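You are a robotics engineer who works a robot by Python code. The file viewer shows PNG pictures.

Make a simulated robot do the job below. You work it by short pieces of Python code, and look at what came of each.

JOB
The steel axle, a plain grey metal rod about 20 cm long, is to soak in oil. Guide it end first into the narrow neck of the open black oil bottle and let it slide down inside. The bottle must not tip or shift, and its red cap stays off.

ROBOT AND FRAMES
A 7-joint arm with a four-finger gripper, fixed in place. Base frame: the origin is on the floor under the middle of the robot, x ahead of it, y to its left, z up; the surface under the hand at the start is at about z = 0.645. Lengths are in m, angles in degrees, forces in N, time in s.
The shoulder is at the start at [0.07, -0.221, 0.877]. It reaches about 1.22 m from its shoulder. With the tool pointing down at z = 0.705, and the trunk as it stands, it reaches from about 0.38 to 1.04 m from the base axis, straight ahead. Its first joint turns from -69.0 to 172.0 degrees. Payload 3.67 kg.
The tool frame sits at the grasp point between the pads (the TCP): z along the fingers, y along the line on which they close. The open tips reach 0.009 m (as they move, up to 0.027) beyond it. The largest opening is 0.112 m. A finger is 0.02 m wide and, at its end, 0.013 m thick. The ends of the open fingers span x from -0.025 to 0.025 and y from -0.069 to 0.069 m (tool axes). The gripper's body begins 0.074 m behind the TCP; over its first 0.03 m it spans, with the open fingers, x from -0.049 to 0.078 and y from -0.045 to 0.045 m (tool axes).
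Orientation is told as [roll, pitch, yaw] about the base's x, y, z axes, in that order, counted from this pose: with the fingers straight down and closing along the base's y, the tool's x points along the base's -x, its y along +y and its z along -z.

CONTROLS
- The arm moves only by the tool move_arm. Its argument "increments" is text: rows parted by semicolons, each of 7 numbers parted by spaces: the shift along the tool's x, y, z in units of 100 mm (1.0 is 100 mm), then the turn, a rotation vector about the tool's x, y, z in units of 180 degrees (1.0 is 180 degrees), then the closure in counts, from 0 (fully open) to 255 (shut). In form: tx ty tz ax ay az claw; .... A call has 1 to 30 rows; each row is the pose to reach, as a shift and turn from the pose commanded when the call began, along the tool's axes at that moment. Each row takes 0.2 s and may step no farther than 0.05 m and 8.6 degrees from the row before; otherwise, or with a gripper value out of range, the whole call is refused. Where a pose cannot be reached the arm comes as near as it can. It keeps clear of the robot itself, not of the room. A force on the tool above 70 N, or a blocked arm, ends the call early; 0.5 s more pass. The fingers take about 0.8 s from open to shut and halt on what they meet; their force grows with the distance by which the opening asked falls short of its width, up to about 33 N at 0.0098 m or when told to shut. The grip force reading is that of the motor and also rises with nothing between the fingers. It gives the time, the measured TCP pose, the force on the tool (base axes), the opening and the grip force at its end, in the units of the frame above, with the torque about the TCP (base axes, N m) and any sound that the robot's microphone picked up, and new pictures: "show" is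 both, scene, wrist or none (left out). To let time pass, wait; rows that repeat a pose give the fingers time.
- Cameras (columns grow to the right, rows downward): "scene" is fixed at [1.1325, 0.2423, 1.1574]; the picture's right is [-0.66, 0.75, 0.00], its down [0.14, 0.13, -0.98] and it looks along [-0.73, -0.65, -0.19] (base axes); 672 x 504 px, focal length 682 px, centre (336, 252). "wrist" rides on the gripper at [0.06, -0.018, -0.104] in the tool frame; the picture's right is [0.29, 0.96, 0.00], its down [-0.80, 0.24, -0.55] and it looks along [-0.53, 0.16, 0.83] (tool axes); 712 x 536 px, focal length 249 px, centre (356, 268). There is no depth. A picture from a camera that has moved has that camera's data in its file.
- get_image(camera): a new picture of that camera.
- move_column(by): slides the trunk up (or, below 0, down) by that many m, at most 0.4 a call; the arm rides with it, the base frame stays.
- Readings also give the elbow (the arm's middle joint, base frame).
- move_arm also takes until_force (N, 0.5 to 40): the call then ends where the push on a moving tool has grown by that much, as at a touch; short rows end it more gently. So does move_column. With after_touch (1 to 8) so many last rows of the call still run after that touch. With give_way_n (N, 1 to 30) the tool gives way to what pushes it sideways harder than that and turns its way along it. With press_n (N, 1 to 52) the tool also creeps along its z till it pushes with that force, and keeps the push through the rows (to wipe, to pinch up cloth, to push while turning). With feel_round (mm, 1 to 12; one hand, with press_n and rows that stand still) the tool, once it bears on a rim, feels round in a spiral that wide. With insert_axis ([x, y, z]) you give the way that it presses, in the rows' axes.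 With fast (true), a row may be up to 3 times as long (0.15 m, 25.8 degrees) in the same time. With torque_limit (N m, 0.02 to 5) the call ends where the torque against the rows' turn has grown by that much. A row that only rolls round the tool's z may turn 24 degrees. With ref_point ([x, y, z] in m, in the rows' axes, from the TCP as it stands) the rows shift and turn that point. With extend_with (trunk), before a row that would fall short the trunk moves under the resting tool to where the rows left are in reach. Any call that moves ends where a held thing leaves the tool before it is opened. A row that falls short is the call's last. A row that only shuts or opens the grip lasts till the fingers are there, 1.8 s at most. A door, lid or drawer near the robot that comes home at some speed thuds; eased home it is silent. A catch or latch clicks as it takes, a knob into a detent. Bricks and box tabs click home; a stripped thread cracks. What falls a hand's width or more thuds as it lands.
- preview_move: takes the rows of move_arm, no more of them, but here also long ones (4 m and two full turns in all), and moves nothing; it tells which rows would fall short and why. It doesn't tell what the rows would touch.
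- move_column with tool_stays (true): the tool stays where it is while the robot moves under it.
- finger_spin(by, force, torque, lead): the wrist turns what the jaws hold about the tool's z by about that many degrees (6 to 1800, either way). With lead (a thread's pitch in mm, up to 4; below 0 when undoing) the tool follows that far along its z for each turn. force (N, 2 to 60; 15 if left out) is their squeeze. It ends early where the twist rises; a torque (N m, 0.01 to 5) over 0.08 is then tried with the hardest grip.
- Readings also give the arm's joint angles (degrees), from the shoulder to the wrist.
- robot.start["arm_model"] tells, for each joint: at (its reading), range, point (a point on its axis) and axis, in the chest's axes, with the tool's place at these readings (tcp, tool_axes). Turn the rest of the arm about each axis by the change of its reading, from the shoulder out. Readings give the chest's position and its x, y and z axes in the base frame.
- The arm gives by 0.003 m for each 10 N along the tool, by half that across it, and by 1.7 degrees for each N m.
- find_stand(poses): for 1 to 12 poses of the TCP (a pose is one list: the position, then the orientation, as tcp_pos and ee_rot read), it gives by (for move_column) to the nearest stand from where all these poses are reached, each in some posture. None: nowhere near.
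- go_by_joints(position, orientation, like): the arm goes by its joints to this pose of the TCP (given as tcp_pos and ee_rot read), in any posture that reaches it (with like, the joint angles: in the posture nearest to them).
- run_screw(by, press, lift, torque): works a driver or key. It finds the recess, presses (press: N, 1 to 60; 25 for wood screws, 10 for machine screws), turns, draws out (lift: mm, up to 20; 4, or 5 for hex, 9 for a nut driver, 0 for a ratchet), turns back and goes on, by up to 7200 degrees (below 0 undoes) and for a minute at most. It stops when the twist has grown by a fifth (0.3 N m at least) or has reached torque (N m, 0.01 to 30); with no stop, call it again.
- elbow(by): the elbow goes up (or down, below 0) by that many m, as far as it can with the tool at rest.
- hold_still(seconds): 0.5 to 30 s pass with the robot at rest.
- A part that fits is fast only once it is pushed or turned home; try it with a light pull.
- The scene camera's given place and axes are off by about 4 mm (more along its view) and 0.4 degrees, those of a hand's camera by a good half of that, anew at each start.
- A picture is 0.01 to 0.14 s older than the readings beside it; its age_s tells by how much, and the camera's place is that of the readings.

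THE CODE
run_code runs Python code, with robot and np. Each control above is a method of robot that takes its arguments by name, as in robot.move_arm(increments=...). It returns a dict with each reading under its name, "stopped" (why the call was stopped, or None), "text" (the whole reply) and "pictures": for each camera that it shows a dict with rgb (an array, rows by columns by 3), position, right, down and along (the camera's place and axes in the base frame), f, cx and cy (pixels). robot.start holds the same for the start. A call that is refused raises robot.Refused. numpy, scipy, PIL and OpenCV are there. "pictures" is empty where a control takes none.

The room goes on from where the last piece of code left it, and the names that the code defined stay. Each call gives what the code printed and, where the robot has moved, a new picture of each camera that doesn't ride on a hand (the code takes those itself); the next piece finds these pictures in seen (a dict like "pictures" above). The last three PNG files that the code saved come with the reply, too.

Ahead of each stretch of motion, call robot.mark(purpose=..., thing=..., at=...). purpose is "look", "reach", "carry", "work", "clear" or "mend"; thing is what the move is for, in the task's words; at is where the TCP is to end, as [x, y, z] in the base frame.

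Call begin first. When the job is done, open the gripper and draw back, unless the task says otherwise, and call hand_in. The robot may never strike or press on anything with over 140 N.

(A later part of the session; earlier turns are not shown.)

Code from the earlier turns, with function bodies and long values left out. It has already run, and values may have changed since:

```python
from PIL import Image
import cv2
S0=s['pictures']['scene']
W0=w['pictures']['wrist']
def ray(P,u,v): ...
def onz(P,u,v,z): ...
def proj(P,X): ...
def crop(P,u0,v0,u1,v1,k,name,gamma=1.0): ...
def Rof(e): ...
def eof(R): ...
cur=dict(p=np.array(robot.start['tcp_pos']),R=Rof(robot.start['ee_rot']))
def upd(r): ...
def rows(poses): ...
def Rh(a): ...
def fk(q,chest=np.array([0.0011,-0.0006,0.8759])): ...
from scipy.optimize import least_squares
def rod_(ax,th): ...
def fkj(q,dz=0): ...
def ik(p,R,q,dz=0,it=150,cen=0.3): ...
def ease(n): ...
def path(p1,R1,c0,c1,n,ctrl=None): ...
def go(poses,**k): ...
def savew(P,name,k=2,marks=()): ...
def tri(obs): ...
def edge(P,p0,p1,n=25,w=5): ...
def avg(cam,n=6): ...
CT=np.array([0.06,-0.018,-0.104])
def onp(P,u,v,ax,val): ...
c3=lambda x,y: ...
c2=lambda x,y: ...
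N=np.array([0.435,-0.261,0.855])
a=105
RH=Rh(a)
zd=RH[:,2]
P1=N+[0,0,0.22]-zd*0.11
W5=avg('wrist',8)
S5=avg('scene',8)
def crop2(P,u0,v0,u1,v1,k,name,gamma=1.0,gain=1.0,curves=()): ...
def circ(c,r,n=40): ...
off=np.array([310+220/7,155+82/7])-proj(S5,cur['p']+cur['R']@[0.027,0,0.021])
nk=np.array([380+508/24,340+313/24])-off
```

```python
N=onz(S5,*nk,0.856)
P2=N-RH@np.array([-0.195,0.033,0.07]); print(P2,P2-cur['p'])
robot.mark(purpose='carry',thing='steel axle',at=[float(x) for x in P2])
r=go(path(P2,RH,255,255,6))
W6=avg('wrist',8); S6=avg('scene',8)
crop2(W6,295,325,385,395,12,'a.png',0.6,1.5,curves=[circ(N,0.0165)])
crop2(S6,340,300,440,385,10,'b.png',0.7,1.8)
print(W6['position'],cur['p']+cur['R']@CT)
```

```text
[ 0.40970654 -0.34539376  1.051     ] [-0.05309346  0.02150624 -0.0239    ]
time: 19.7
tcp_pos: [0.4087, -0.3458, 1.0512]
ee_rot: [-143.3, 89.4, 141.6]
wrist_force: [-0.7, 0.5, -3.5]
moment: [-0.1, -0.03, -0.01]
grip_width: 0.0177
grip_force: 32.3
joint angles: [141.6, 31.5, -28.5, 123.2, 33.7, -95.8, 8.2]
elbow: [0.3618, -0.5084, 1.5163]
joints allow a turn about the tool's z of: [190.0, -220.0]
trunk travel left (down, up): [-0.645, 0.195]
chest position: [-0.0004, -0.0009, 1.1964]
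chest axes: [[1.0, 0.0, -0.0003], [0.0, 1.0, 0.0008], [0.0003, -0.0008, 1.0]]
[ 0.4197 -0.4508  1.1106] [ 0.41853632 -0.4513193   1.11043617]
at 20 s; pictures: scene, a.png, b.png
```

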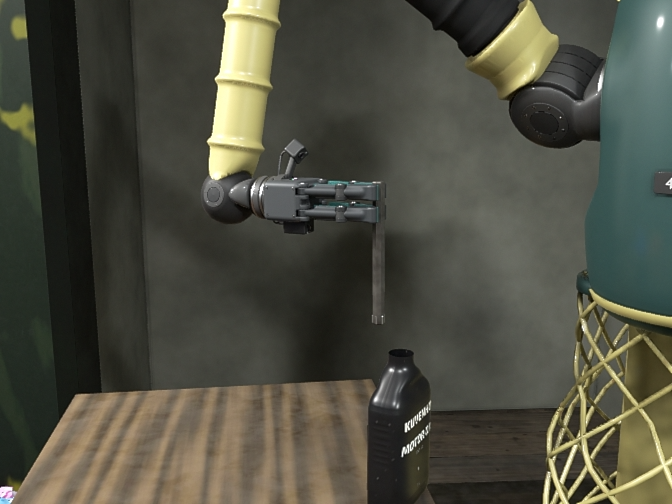

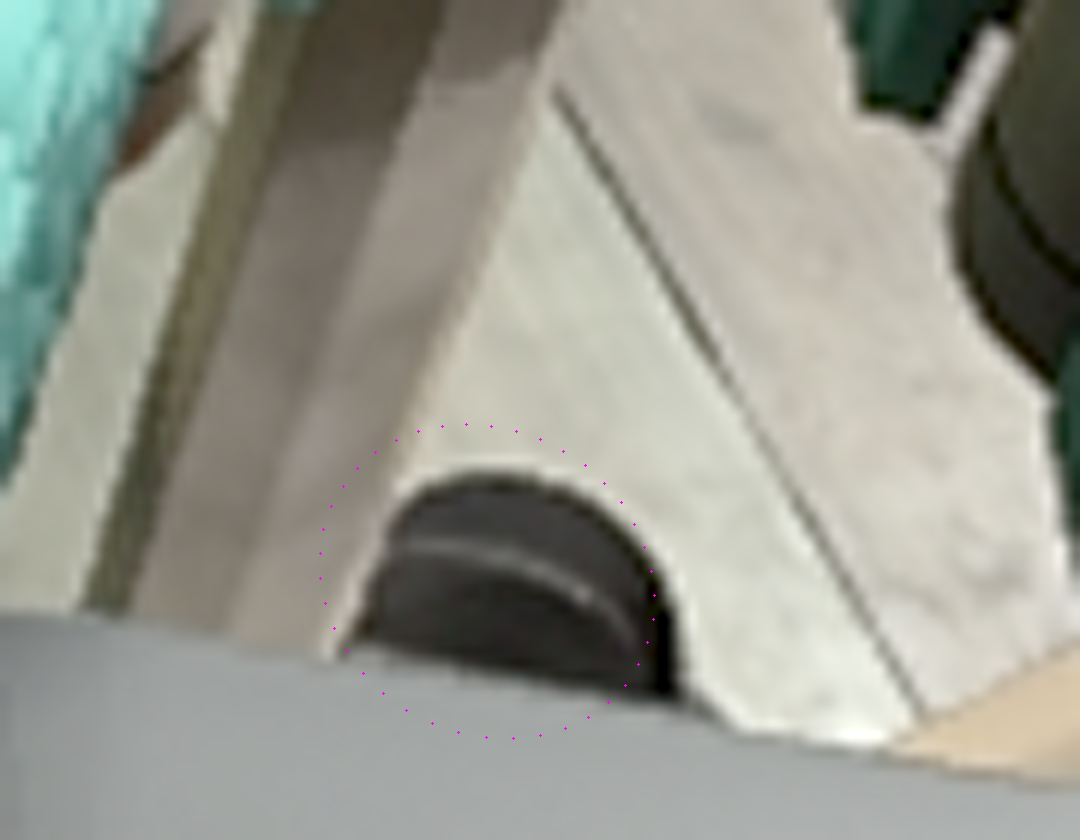

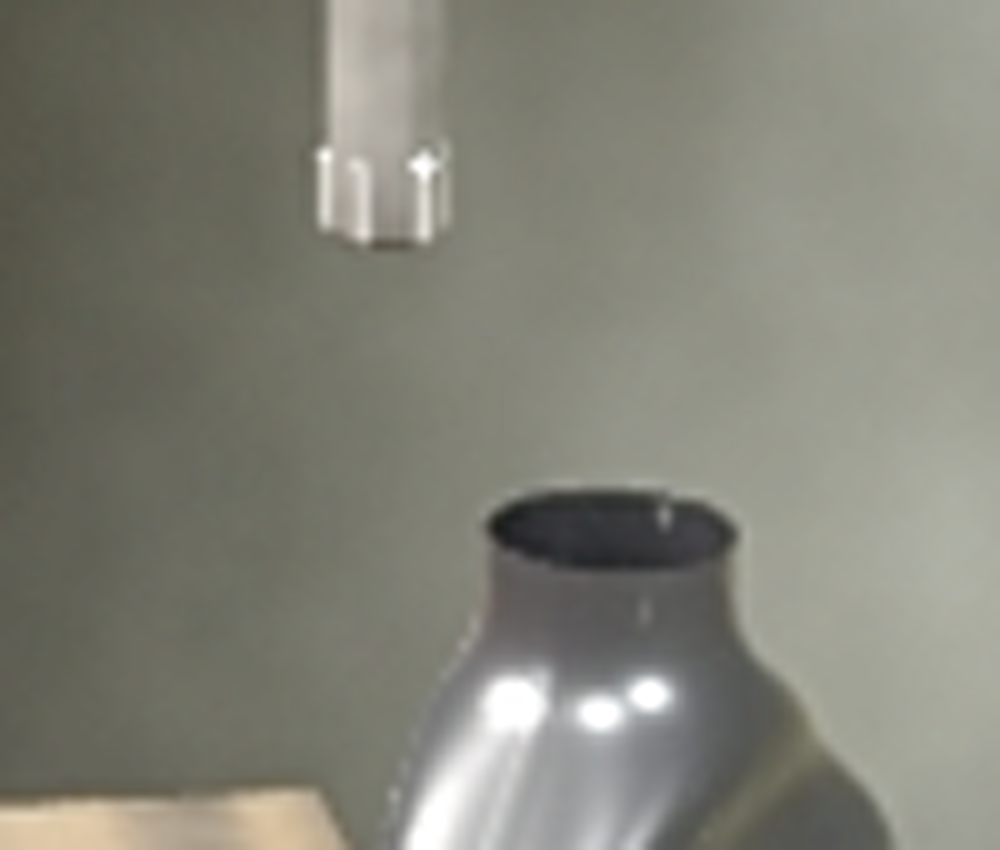

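```python
from scipy.ndimage import map_coordinates
def prof(P,c,nn,w=3,sg=0.5):
    g=cv2.GaussianBlur(P['rgb'].astype(np.float32).mean(2),(0,0),sg); ks=np.arange(-w,w+.01,.05); pts=np.array(c)+ks[:,None]*np.array(nn)
    v=map_coordinates(g,[pts[:,1]-.5,pts[:,0]-.5],order=3); return pts,np.gradient(v)
c6=lambda x,y:np.array([295+x/12,325+y/12])
cc=c6(510,630); arc=[]
for t in np.radians(np.arange(-128,12,7)):
    nn=np.array([np.cos(t),np.sin(t)]); pts,g=prof(W6,cc+nn*13.5,nn); arc.append(pts[g.argmax()])
arc=np.array(arc)
fits={}
for z in (0.85,0.855,0.86):
    Q=np.array([onz(W6,*p,z)[:2] for p in arc])
    f=least_squares(lambda x:np.linalg.norm(Q-x[:2],axis=1)-x[2],[*N[:2],0.016]).x
    f2=least_squares(lambda x:np.linalg.norm(Q-x[:2],axis=1)-0.0163,N[:2]).x
    X=np.r_[f2,z]; fits[z]=X
    print(z,f.round(4),f2.round(4),'scene',proj(S6,X).round(1),'seen',(380+508/24,340+313/24),'tool',(cur['R'].T@(X-cur['p'])).round(4))
# rod edges in the wrist picture
Ls=[];Rs=[]
for s in np.linspace(0,1,12):
    c=c6(235,70)*(1-s)+c6(90,580)*s; pts,g=prof(W6,c,[0.96,0.28],2.5); Ls.append(pts[g.argmin()])
    c=c6(515,150)*(1-s)+c6(340,630)*s
    pts,g=prof(W6,c,[0.94,0.34],2.5); Rs.append(pts[np.abs(g).argmax()])
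WT=dict(position=cur['R'].T@(W6['position']-cur['p']),right=cur['R'].T@W6['right'],down=cur['R'].T@W6['down'],along=cur['R'].T@W6['along'],f=249.,cx=356,cy=268)
print(WT['position'])
print(np.array([onp(WT,*p,2,0.021) for p in Ls])[:,:2].T); print(np.array([onp(WT,*p,2,0.021) for p in Rs])[:,:2].T)
print('top',[onp(WT,310+x/7,150+y/7,2,0.021) for x,y in ((330,262),(580,325))])
# rod in the scene picture
for v in (228,250,280,305,319):
    pts,g=prof(S6,(372.8,v),[1,0],3); l=pts[np.abs(g).argmax()]; pts,g=prof(S6,(384.5,v),[1,0],3); rr=pts[np.abs(g).argmax()]; print(v,l[0].round(2),rr[0].round(2),((l[0]+rr[0])/2).round(2))
print([proj(S6,cur['p']+cur['R']@[x,0,0.021]).round(2) for x in (0.027,-0.03,-0.1,-0.172)])
crop2(S6,355,170,400,335,7,'c.png',0.7,1.6)
```

```text
0.85 [ 0.4278 -0.269   0.017 ] [ 0.4279 -0.2682] scene [399.9 354.1] seen (401.1666666666667, 353.0416666666667) tool [-0.2015  0.0397  0.0684]
0.855 [ 0.4276 -0.2724  0.0166] [ 0.4277 -0.272 ] scene [397.7 349.8] seen (401.1666666666667, 353.0416666666667) tool [-0.1965  0.0385  0.0647]
0.86 [ 0.4275 -0.2759  0.0163] [ 0.4275 -0.2759] scene [395.5 345.6] seen (401.1666666666667, 353.0416666666667) tool [-0.1915  0.0373  0.0611]
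[ 0.06016999 -0.01674296 -0.10379598]
[[-0.0803 -0.0846 -0.0889 -0.0934 -0.098  -0.1027 -0.1075 -0.1125 -0.1176
  -0.1228 -0.1282 -0.1337]
 [-0.006  -0.0057 -0.0059 -0.006  -0.006  -0.0059 -0.0059 -0.0059 -0.0057
  -0.0059 -0.006  -0.0059]]
[[-0.0824 -0.0866 -0.0909 -0.0953 -0.0997 -0.1041 -0.1088 -0.1139 -0.1191
  -0.1241 -0.1292 -0.1346]
 [ 0.0126  0.0128  0.0125  0.0127  0.0124  0.0118  0.0115  0.0125  0.0134
   0.0131  0.0129  0.0129]]
top [array([ 0.0267, -0.0065,  0.021 ]), array([0.0276, 0.0121, 0.021 ])]
228 375.8 383.8 379.8
250 372.35 384.95 378.65
280 372.45 384.9 378.67
305 372.9 384.45 378.67
319 371.9 383.05 377.48
[array([379.1, 178.6]), array([379.02, 220.45]), array([378.93, 270.51]), array([378.83, 320.52])]
at 20 s; pictures: c.png
```

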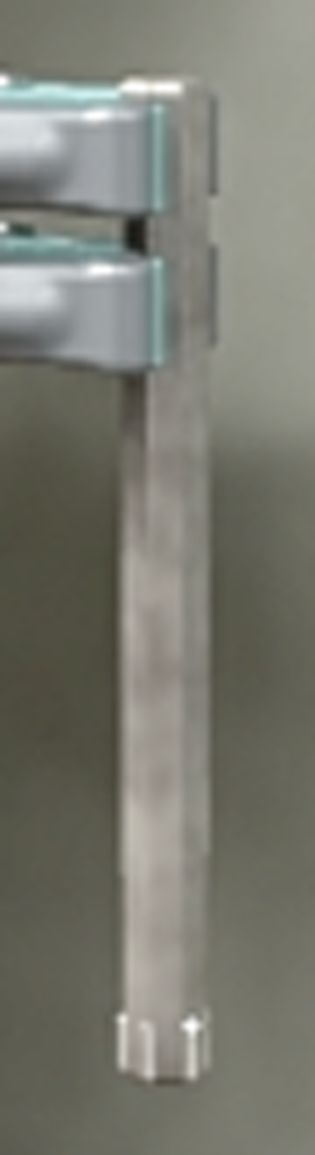

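```python
TIP=np.array([-0.170,0,0.021])
# hand pose from the camera's (averaged) place
Rc=cur['R']; p6=cur['p'].copy()
tip6=p6+Rc@TIP
def f(x):
    X=tip6+Rc@np.array([x[0],0.035,x[1]]); return proj(S6,X)+[-0.18,3.8]-[401.17,353.04]
x=least_squares(f,[-0.02,0.05],x_scale=0.001).x; N=tip6+Rc@np.array([x[0],0.035,x[1]]); print(x,N,Rc[:,0])
P3=N+[0,0,0.010]-RH@TIP
robot.mark(purpose='carry',thing='steel axle',at=[float(v) for v in P3])
r=go(path(P3,RH,255,255,6))
W7=avg('wrist',6); S7=avg('scene',8)
print('tip',cur['p']+cur['R']@TIP,'N',N,cur['R'][:,0])
crop2(S7,375,320,430,375,18,'b.png',0.7,1.8)
crop2(W7,280,325,370,395,10,'a.png',0.6,1.5)
```

```text
[-0.02620753  0.04762414] [ 0.4232689  -0.26920855  0.85536036] [ 0.00820667 -0.00650453  0.99994517]
time: 21.4
tcp_pos: [0.4293, -0.2881, 1.0347]
ee_rot: [84.7, 89.8, 9.6]
wrist_force: [0.2, 0.4, -4.5]
moment: [-0.06, -0.03, 0.0]
grip_width: 0.0177
grip_force: 33.5
joint angles: [138.4, 29.7, -21.6, 125.2, 39.1, -90.7, 7.7]
elbow: [0.393, -0.4899, 1.5066]
joints allow a turn about the tool's z of: [190.0, -280.0]
trunk travel left (down, up): [-0.645, 0.195]
chest position: [-0.0005, -0.0007, 1.1964]
chest axes: [[1.0, 0.0, -0.0002], [0.0, 1.0, 0.0006], [0.0002, -0.0006, 1.0]]
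tip [ 0.42448532 -0.26770714  0.86469426] N [ 0.4232689  -0.26920855  0.85536036] [-3.44176846e-03 -5.82131562e-04  9.99993908e-01]
at 21 s; pictures: scene, b.png, a.png
```

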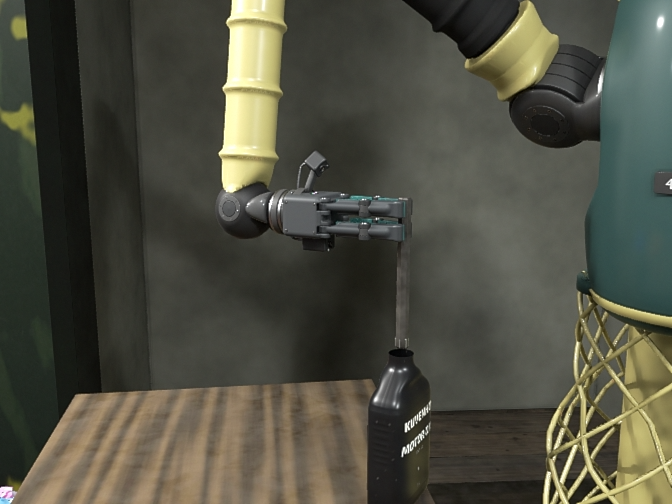

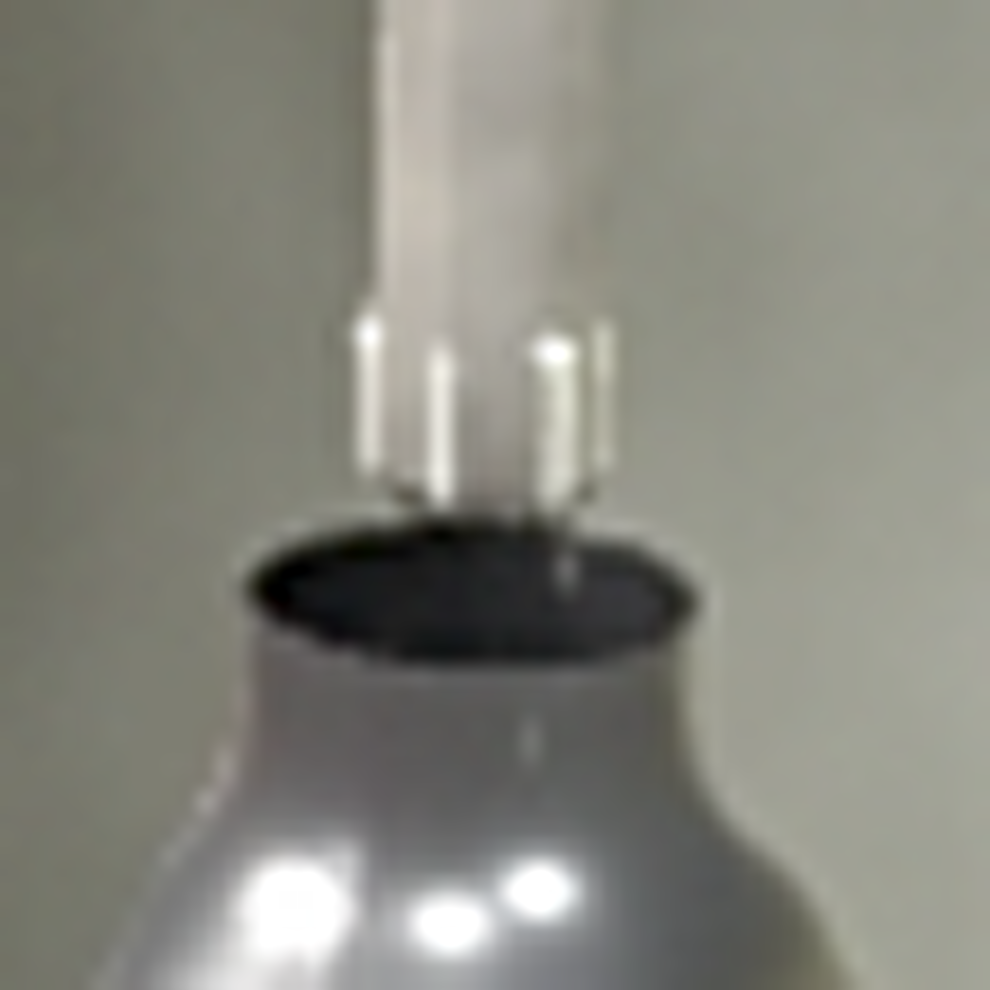

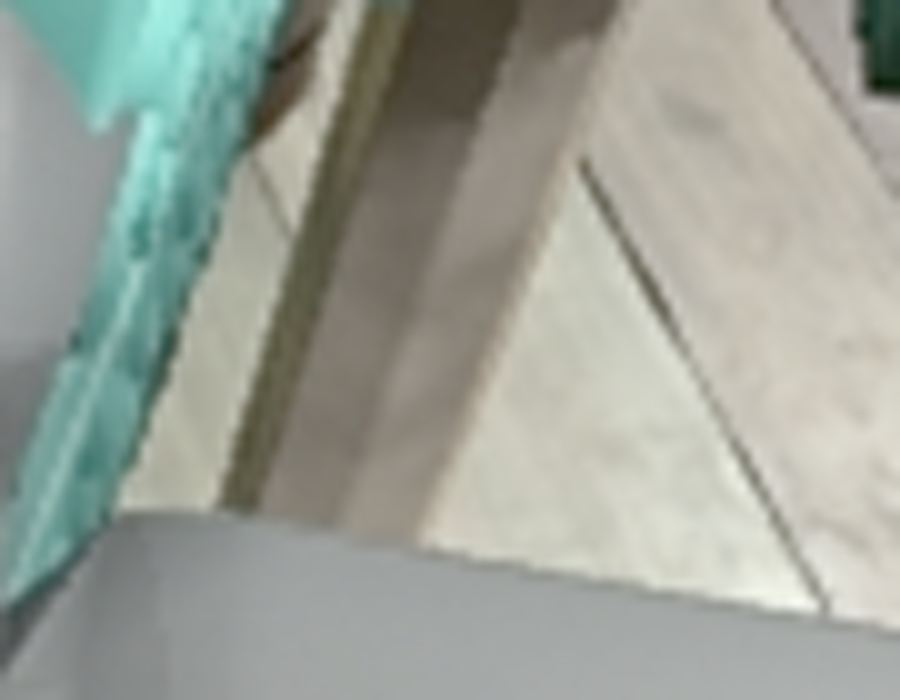

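```python
p0=cur['p'].copy(); dxy=np.array([-0.0004,-0.0015,0])
robot.mark(purpose='work',thing='steel axle',at=[float(p0[0]),float(p0[1]-0.0015),0.89])
ps=[(p0+dxy*min(1,(i+1)/2)+[0,0,-z],cur['R'],255) for i,z in enumerate((0.003,0.006,0.009,0.012,0.016,0.02,0.025,0.03,0.035,0.04))]
r=go(ps,until_force=2.0)
W8=avg('wrist',6); S8=avg('scene',6)
print('tip',cur['p']+cur['R']@TIP,'N',N,cur['R'][:,0])
crop2(S8,375,320,430,375,18,'b.png',0.7,1.8)
crop2(W8,280,325,370,395,10,'a.png',0.6,1.5)
```

```text
time: 23.9
tcp_pos: [0.4307, -0.29, 0.9954]
ee_rot: [85.9, 89.7, 10.9]
wrist_force: [-0.3, 0.1, -4.0]
moment: [-0.06, 0.0, -0.03]
grip_width: 0.0177
grip_force: 32.8
joint angles: [133.4, 31.7, -19.5, 123.1, 38.5, -88.6, 5.8]
elbow: [0.412, -0.5046, 1.4677]
joints allow a turn about the tool's z of: [190.0, -230.0]
trunk travel left (down, up): [-0.645, 0.195]
chest position: [-0.0003, -0.0008, 1.1964]
chest axes: [[1.0, 0.0, -0.0004], [0.0, 1.0, 0.0007], [0.0004, -0.0007, 1.0]]
tip [ 0.42613888 -0.26954724  0.82539447] N [ 0.4232689  -0.26920855  0.85536036] [-5.14150030e-03 -9.90096900e-04  9.99986292e-01]
at 24 s; pictures: scene, b.png, a.png
```

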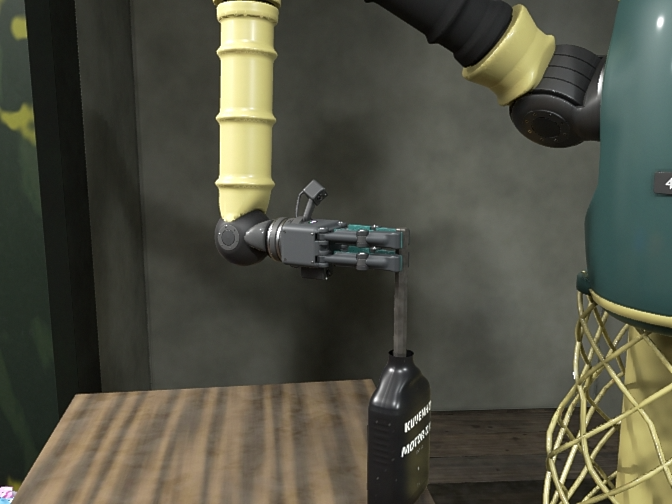

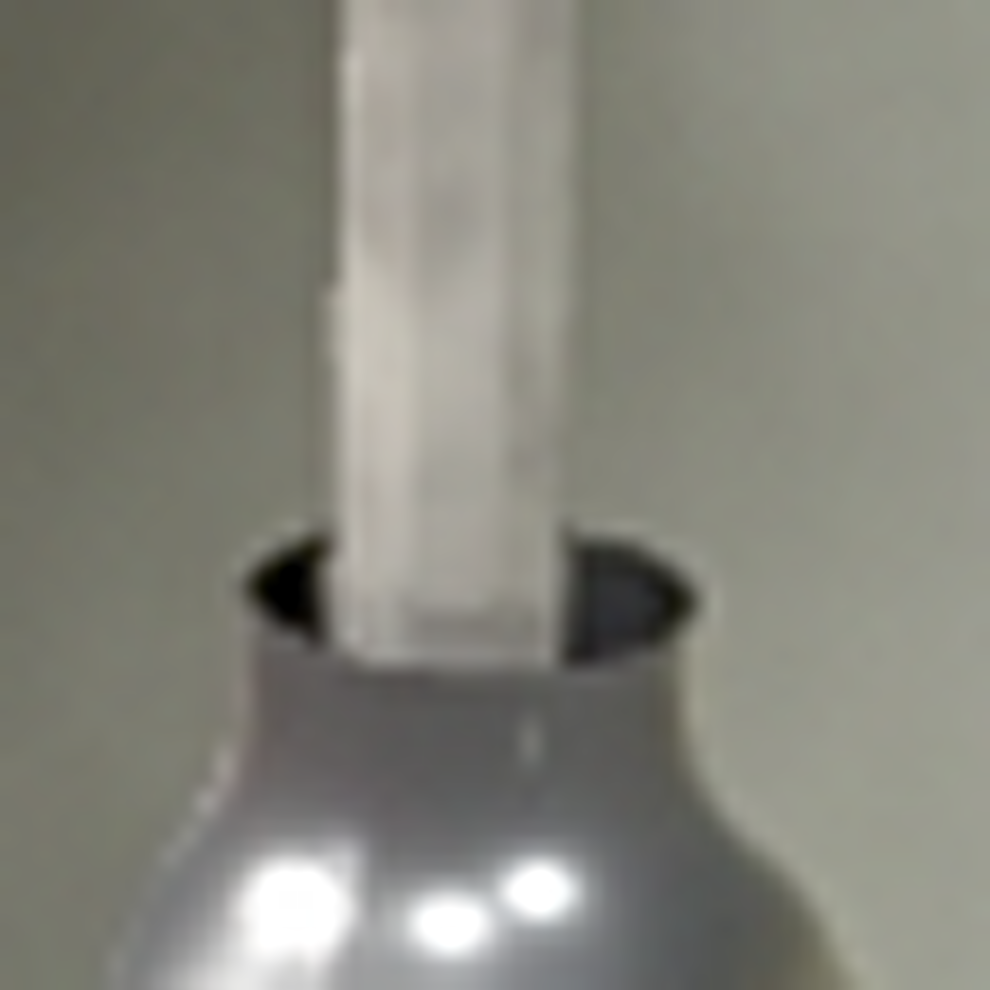

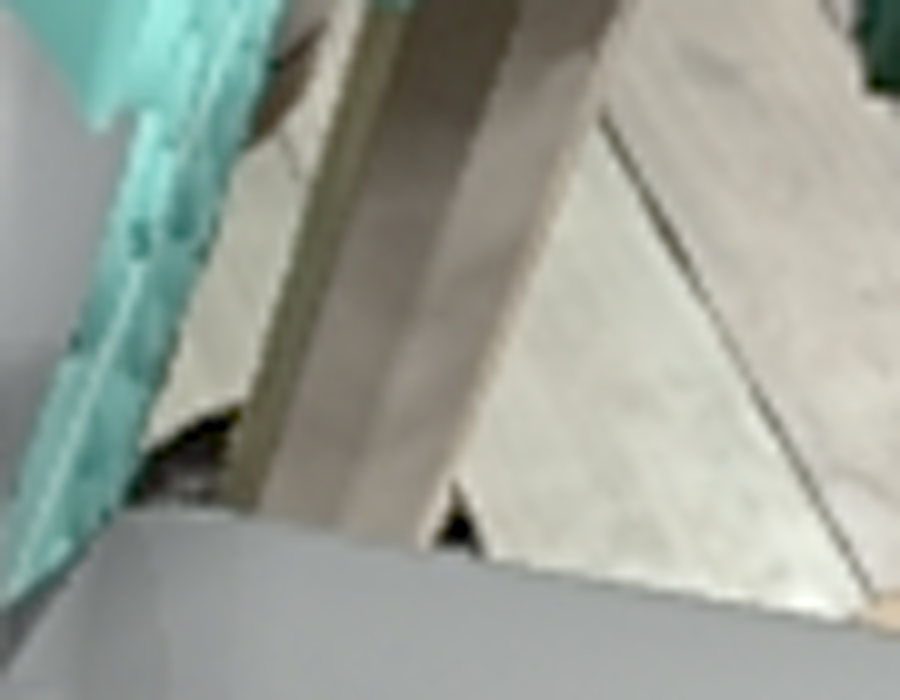

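```python
p0=cur['p'].copy(); dxy=np.array([-0.0028,0.0008,0]); Dz=p0[2]-0.888
robot.mark(purpose='work',thing='steel axle',at=[float(p0[0]-0.0028),float(p0[1]+0.0008),0.888])
ps=[(p0+dxy*min(1,(i+1)/3)+[0,0,-Dz*(i+1)/11],cur['R'],255) for i in range(11)]
r=go(ps,until_force=2.5)
W9=avg('wrist',4); S9=avg('scene',6)
print('tip',cur['p']+cur['R']@TIP,'N',N,cur['R'][:,0])
crop2(S9,350,295,440,385,11,'b.png',0.7,1.8)
savew(W9,'w9.png')
```

```text
time: 28.8
tcp_pos: [0.4258, -0.2871, 0.8921]
ee_rot: [85.8, 89.7, 10.7]
wrist_force: [0.6, 0.4, -2.2]
moment: [-0.06, -0.03, -0.02]
grip_width: 0.0177
grip_force: 32.5
joint angles: [119.3, 34.8, -13.2, 117.2, 38.5, -84.6, 0.9]
elbow: [0.4559, -0.5301, 1.3721]
joints allow a turn about the tool's z of: [190.0, -220.0]
trunk travel left (down, up): [-0.646, 0.194]
chest position: [0.0004, -0.0014, 1.1983]
chest axes: [[1.0, 0.0, -0.0003], [0.0, 1.0, 0.0007], [0.0003, -0.0007, 1.0]]
stopped in row 11: the force on the tool changed by as much as was asked; the commanded pose now lies on the row's line, as far along as the tool got
tip [ 0.42127487 -0.26664083  0.72209428] N [ 0.4232689  -0.26920855  0.85536036] [-5.14492506e-03 -9.72143683e-04  9.99986292e-01]
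at 29 s; pictures: scene, b.png, w9.png
```

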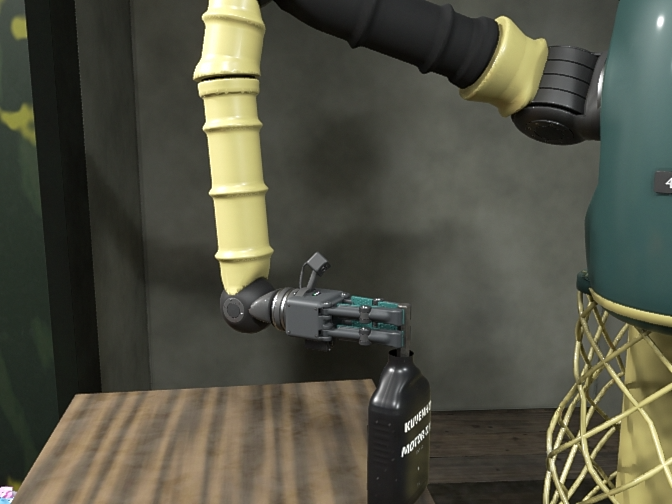

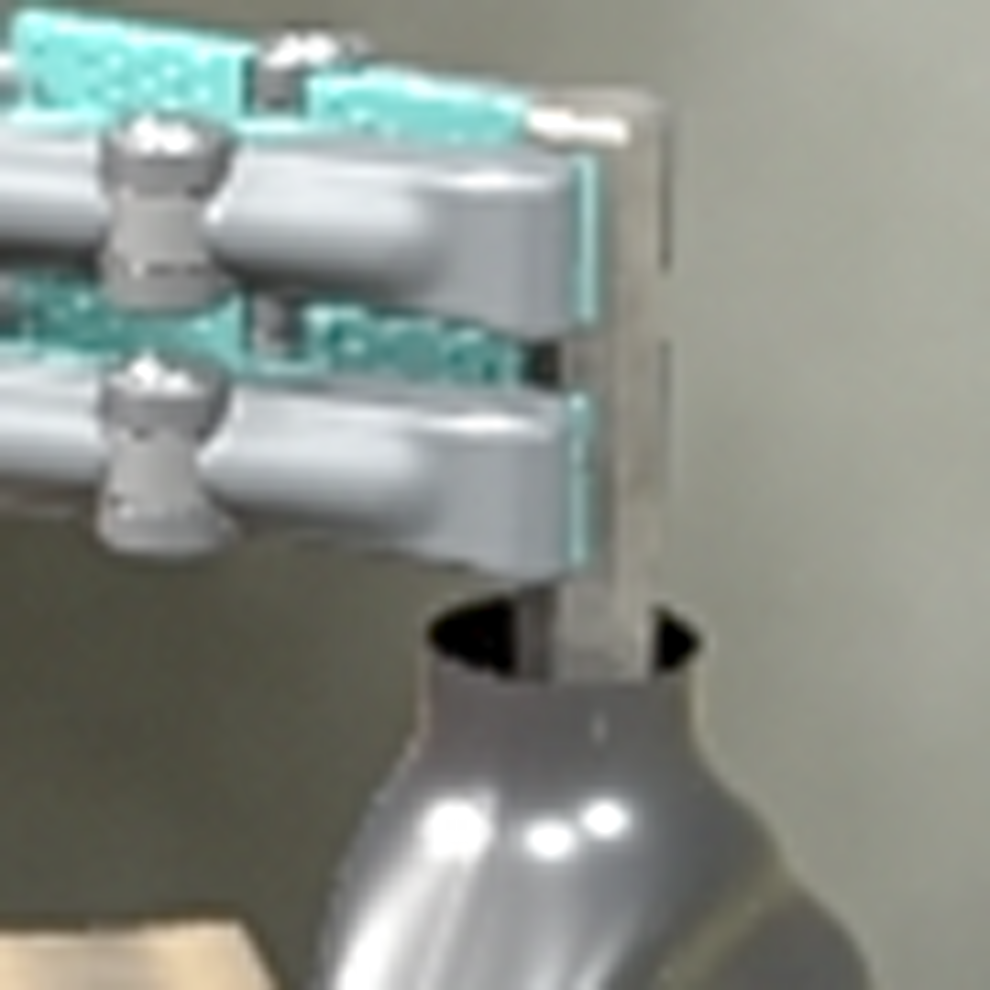

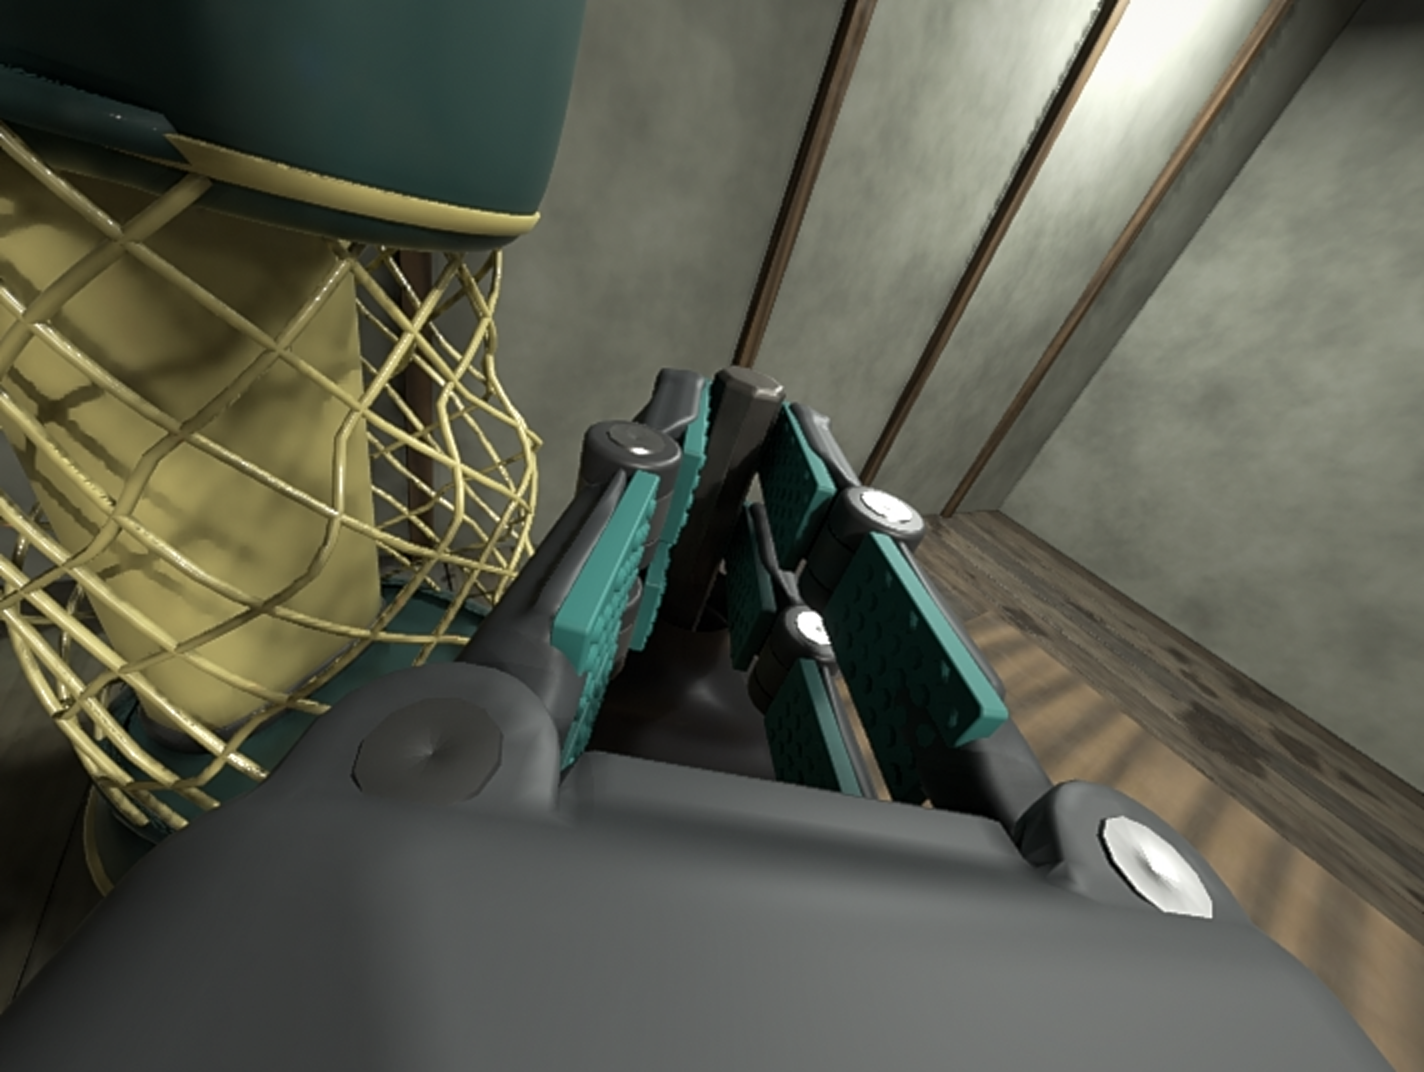

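```python
r=robot.hold_still(seconds=0.6); upd(r); print(r['text'])
def shift(Pa,Pb,box):
    u0,v0,u1,v1=box; a=Pa['rgb'][v0:v1,u0:u1].astype(np.float32).mean(2); b=Pb['rgb'][v0:v1,u0:u1].astype(np.float32).mean(2)
    M=np.eye(2,3,dtype=np.float32); cc,M=cv2.findTransformECC(a,b,M,cv2.MOTION_TRANSLATION); return M[:,2].round(2),round(cc,3)
print(shift(S5,S9,(385,362,436,400)),shift(S5,S9,(398,400,438,470)))
crop2(W9,300,270,400,390,9,'a.png',0.55,2.5)
```

```text
time: 29.4
tcp_pos: [0.4256, -0.2871, 0.8921]
ee_rot: [87.3, 89.7, 12.2]
wrist_force: [0.2, -0.4, -2.5]
mean force: [0.41, 0.29, -2.91]
moment: [-0.02, -0.02, 0.0]
grip_width: 0.0177
grip_force: 33.1
joint angles: [119.3, 34.8, -13.2, 117.2, 38.5, -84.6, 0.8]
elbow: [0.4559, -0.5301, 1.3721]
trunk travel left (down, up): [-0.646, 0.194]
chest position: [0.0005, -0.0014, 1.1985]
chest axes: [[1.0, 0.0, -0.0004], [0.0, 1.0, 0.0007], [0.0004, -0.0007, 1.0]]
(array([ 0.16, -0.02], dtype=float32), 0.985) (array([0.03, 0.03], dtype=float32), 0.998)
at 29 s; pictures: scene, a.png
```

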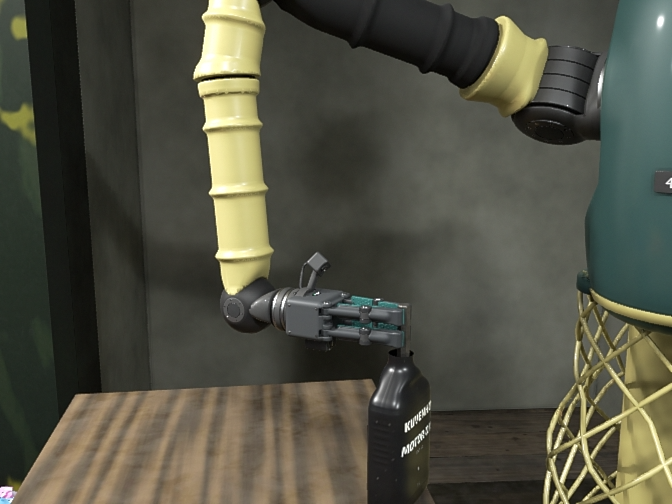

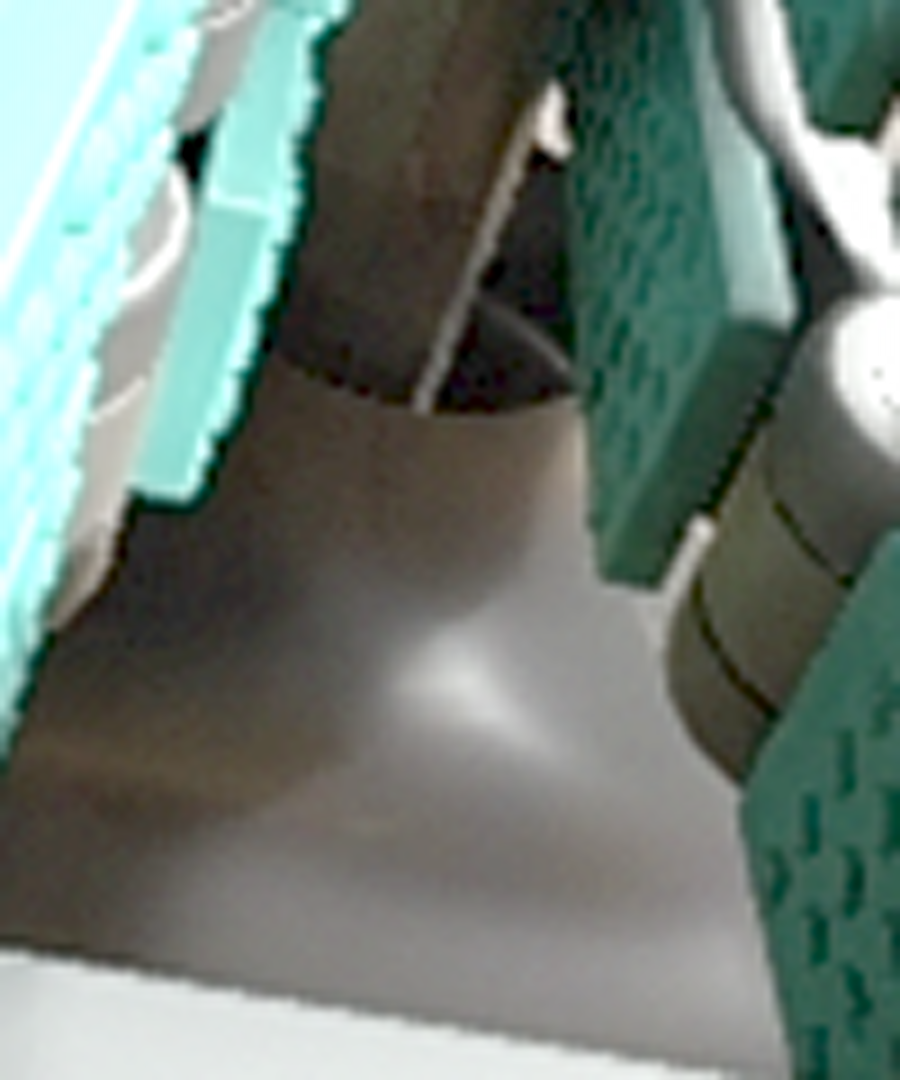

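```python
robot.mark(purpose='work',thing='steel axle',at=[float(v) for v in cur['p']])
r=go([(cur['p'],cur['R'],190)]*3)
W10=avg('wrist',4); S10=avg('scene',6)
print(shift(S5,S10,(385,362,436,400)),shift(S5,S10,(398,400,438,470)))
crop2(S10,350,295,440,385,11,'b.png',0.7,1.8)
crop2(W10,290,170,420,390,5,'a.png',0.55,2.0)
```

```text
time: 30.4
tcp_pos: [0.4258, -0.2875, 0.8919]
ee_rot: [100.8, 89.6, 25.7]
wrist_force: [0.2, 0.0, 0.5]
mean force: [-0.02, -0.07, -0.35]
moment: [0.01, -0.02, 0.02]
grip_width: 0.0284
grip_force: 0.0
joint angles: [119.2, 34.9, -13.1, 117.1, 38.4, -84.7, 0.9]
elbow: [0.4559, -0.5301, 1.3721]
joints allow a turn about the tool's z of: [190.0, -220.0]
trunk travel left (down, up): [-0.646, 0.194]
chest position: [0.0003, -0.0013, 1.1985]
chest axes: [[1.0, 0.0, -0.0002], [0.0, 1.0, 0.0006], [0.0002, -0.0006, 1.0]]
(array([0.15, 0.07], dtype=float32), 0.982) (array([-0.01, -0.01], dtype=float32), 0.999)
at 30 s; pictures: scene, b.png, a.png
```

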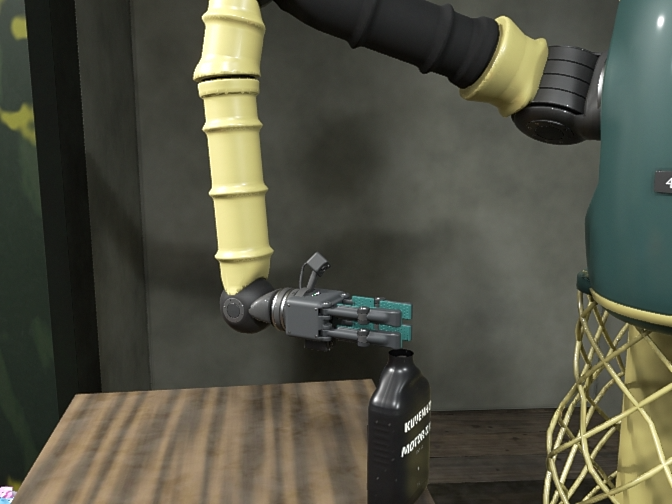

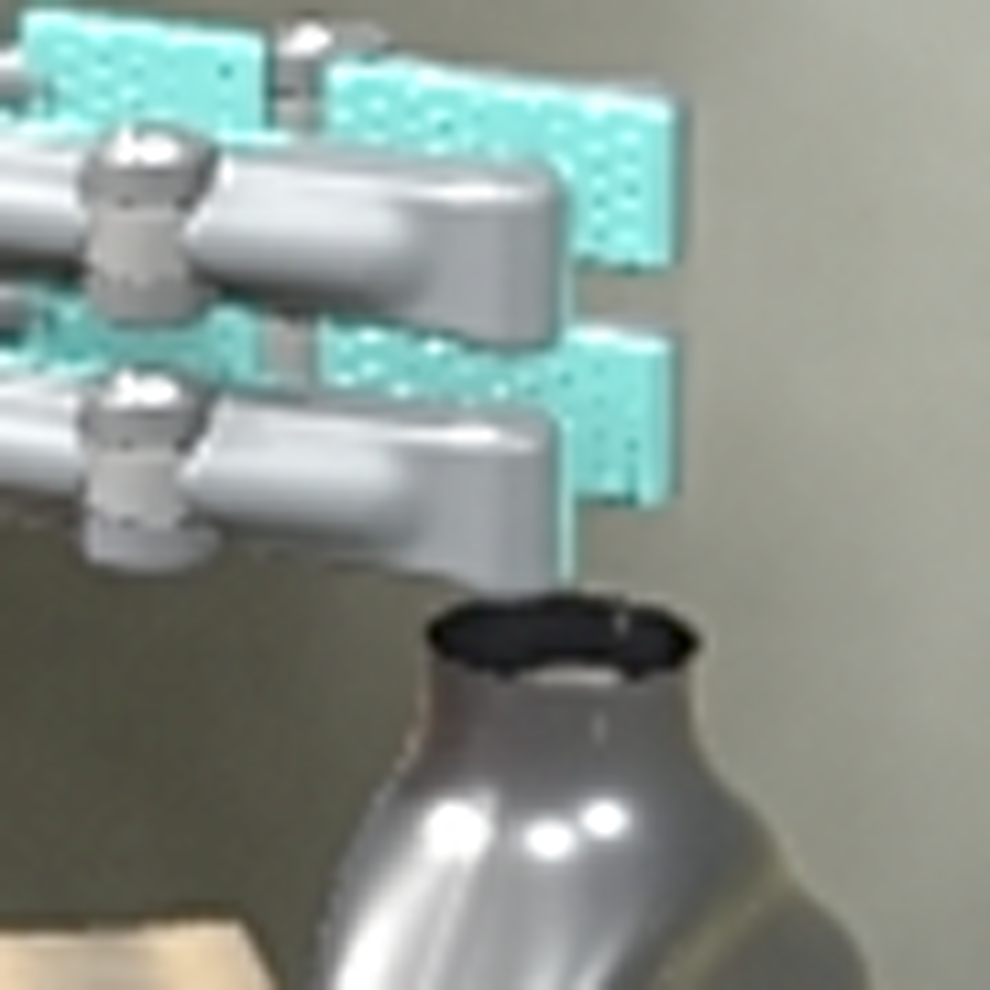

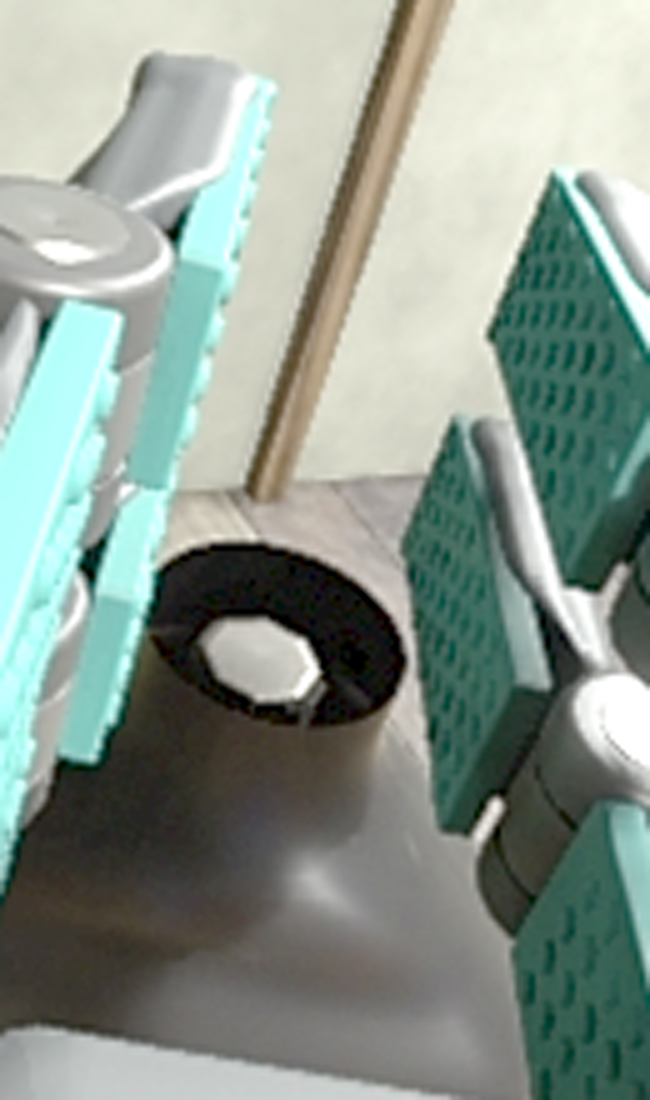

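```python
Pe=cur['p']-RH[:,2]*0.12+[0,0,0.08]
ps=path(Pe,cur['R'],190,0,8)
print(robot.preview_move(increments=rows(ps))['text'])
robot.mark(purpose='clear',thing='oil bottle',at=[float(v) for v in Pe])
r=go(ps)
W11=avg('wrist',4); S11=avg('scene',6)
print(shift(S0,S11,(385,362,436,400)),shift(S0,S11,(398,400,438,470)))
crop2(S11,355,335,445,504,6,'b.png',0.7,1.5); savew(W11,'w11.png',marks=[onz(W0,389.5,156,0.655)])
```

```text
every row is in reach
time: 32.5
tcp_pos: [0.4583, -0.4043, 0.9729]
ee_rot: [88.1, 89.6, 12.8]
wrist_force: [0.2, 0.7, 0.5]
moment: [-0.02, 0.0, -0.02]
grip_width: 0.1116
grip_force: 0.0
joint angles: [130.2, 36.4, -24.0, 109.8, 32.9, -98.4, 7.7]
elbow: [0.4025, -0.5409, 1.4409]
joints allow a turn about the tool's z of: [180.0, -230.0]
trunk travel left (down, up): [-0.646, 0.194]
chest position: [0.0004, -0.0014, 1.1983]
chest axes: [[1.0, 0.0, -0.0003], [0.0, 1.0, 0.0007], [0.0003, -0.0007, 1.0]]
(array([-0.12,  0.04], dtype=float32), 0.992) (array([ 0.01, -0.03], dtype=float32), 0.996)
at 32 s; pictures: scene, b.png, w11.png
```

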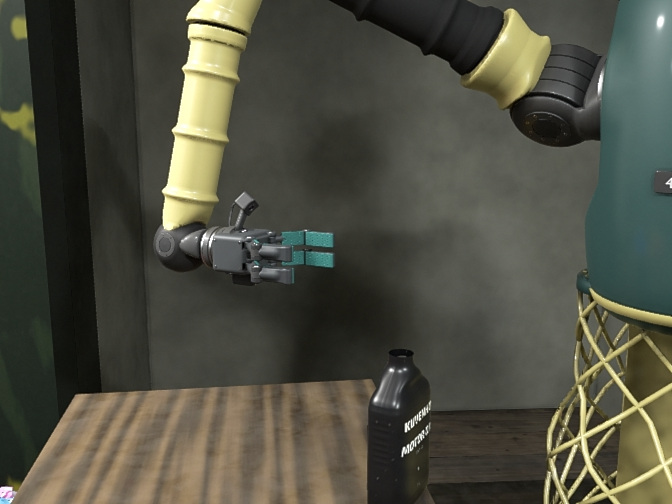

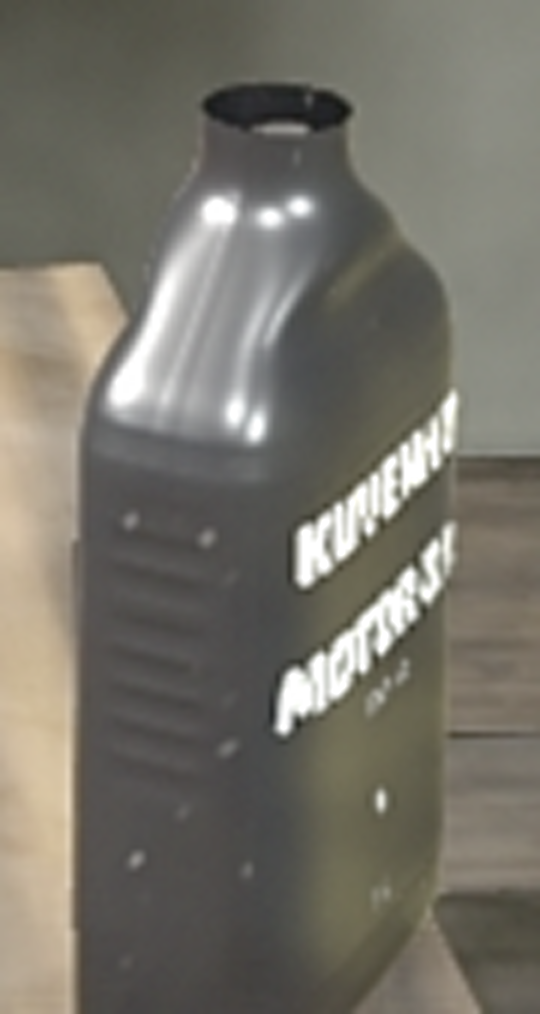

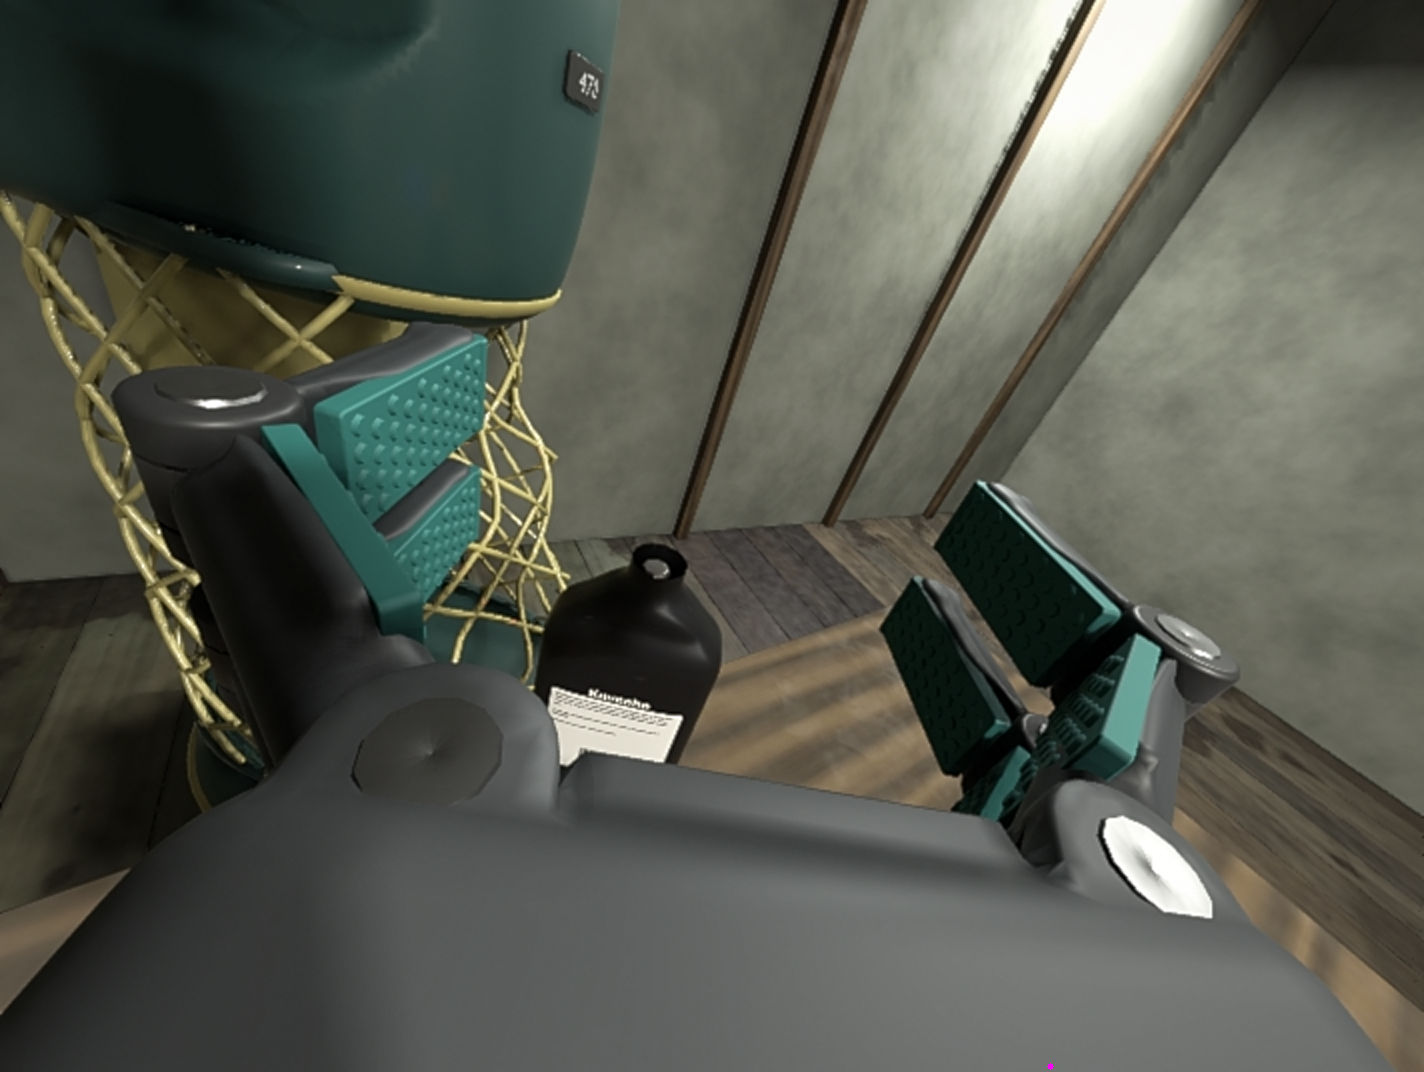

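Request:
hand_in()

```text
Handed in.
```

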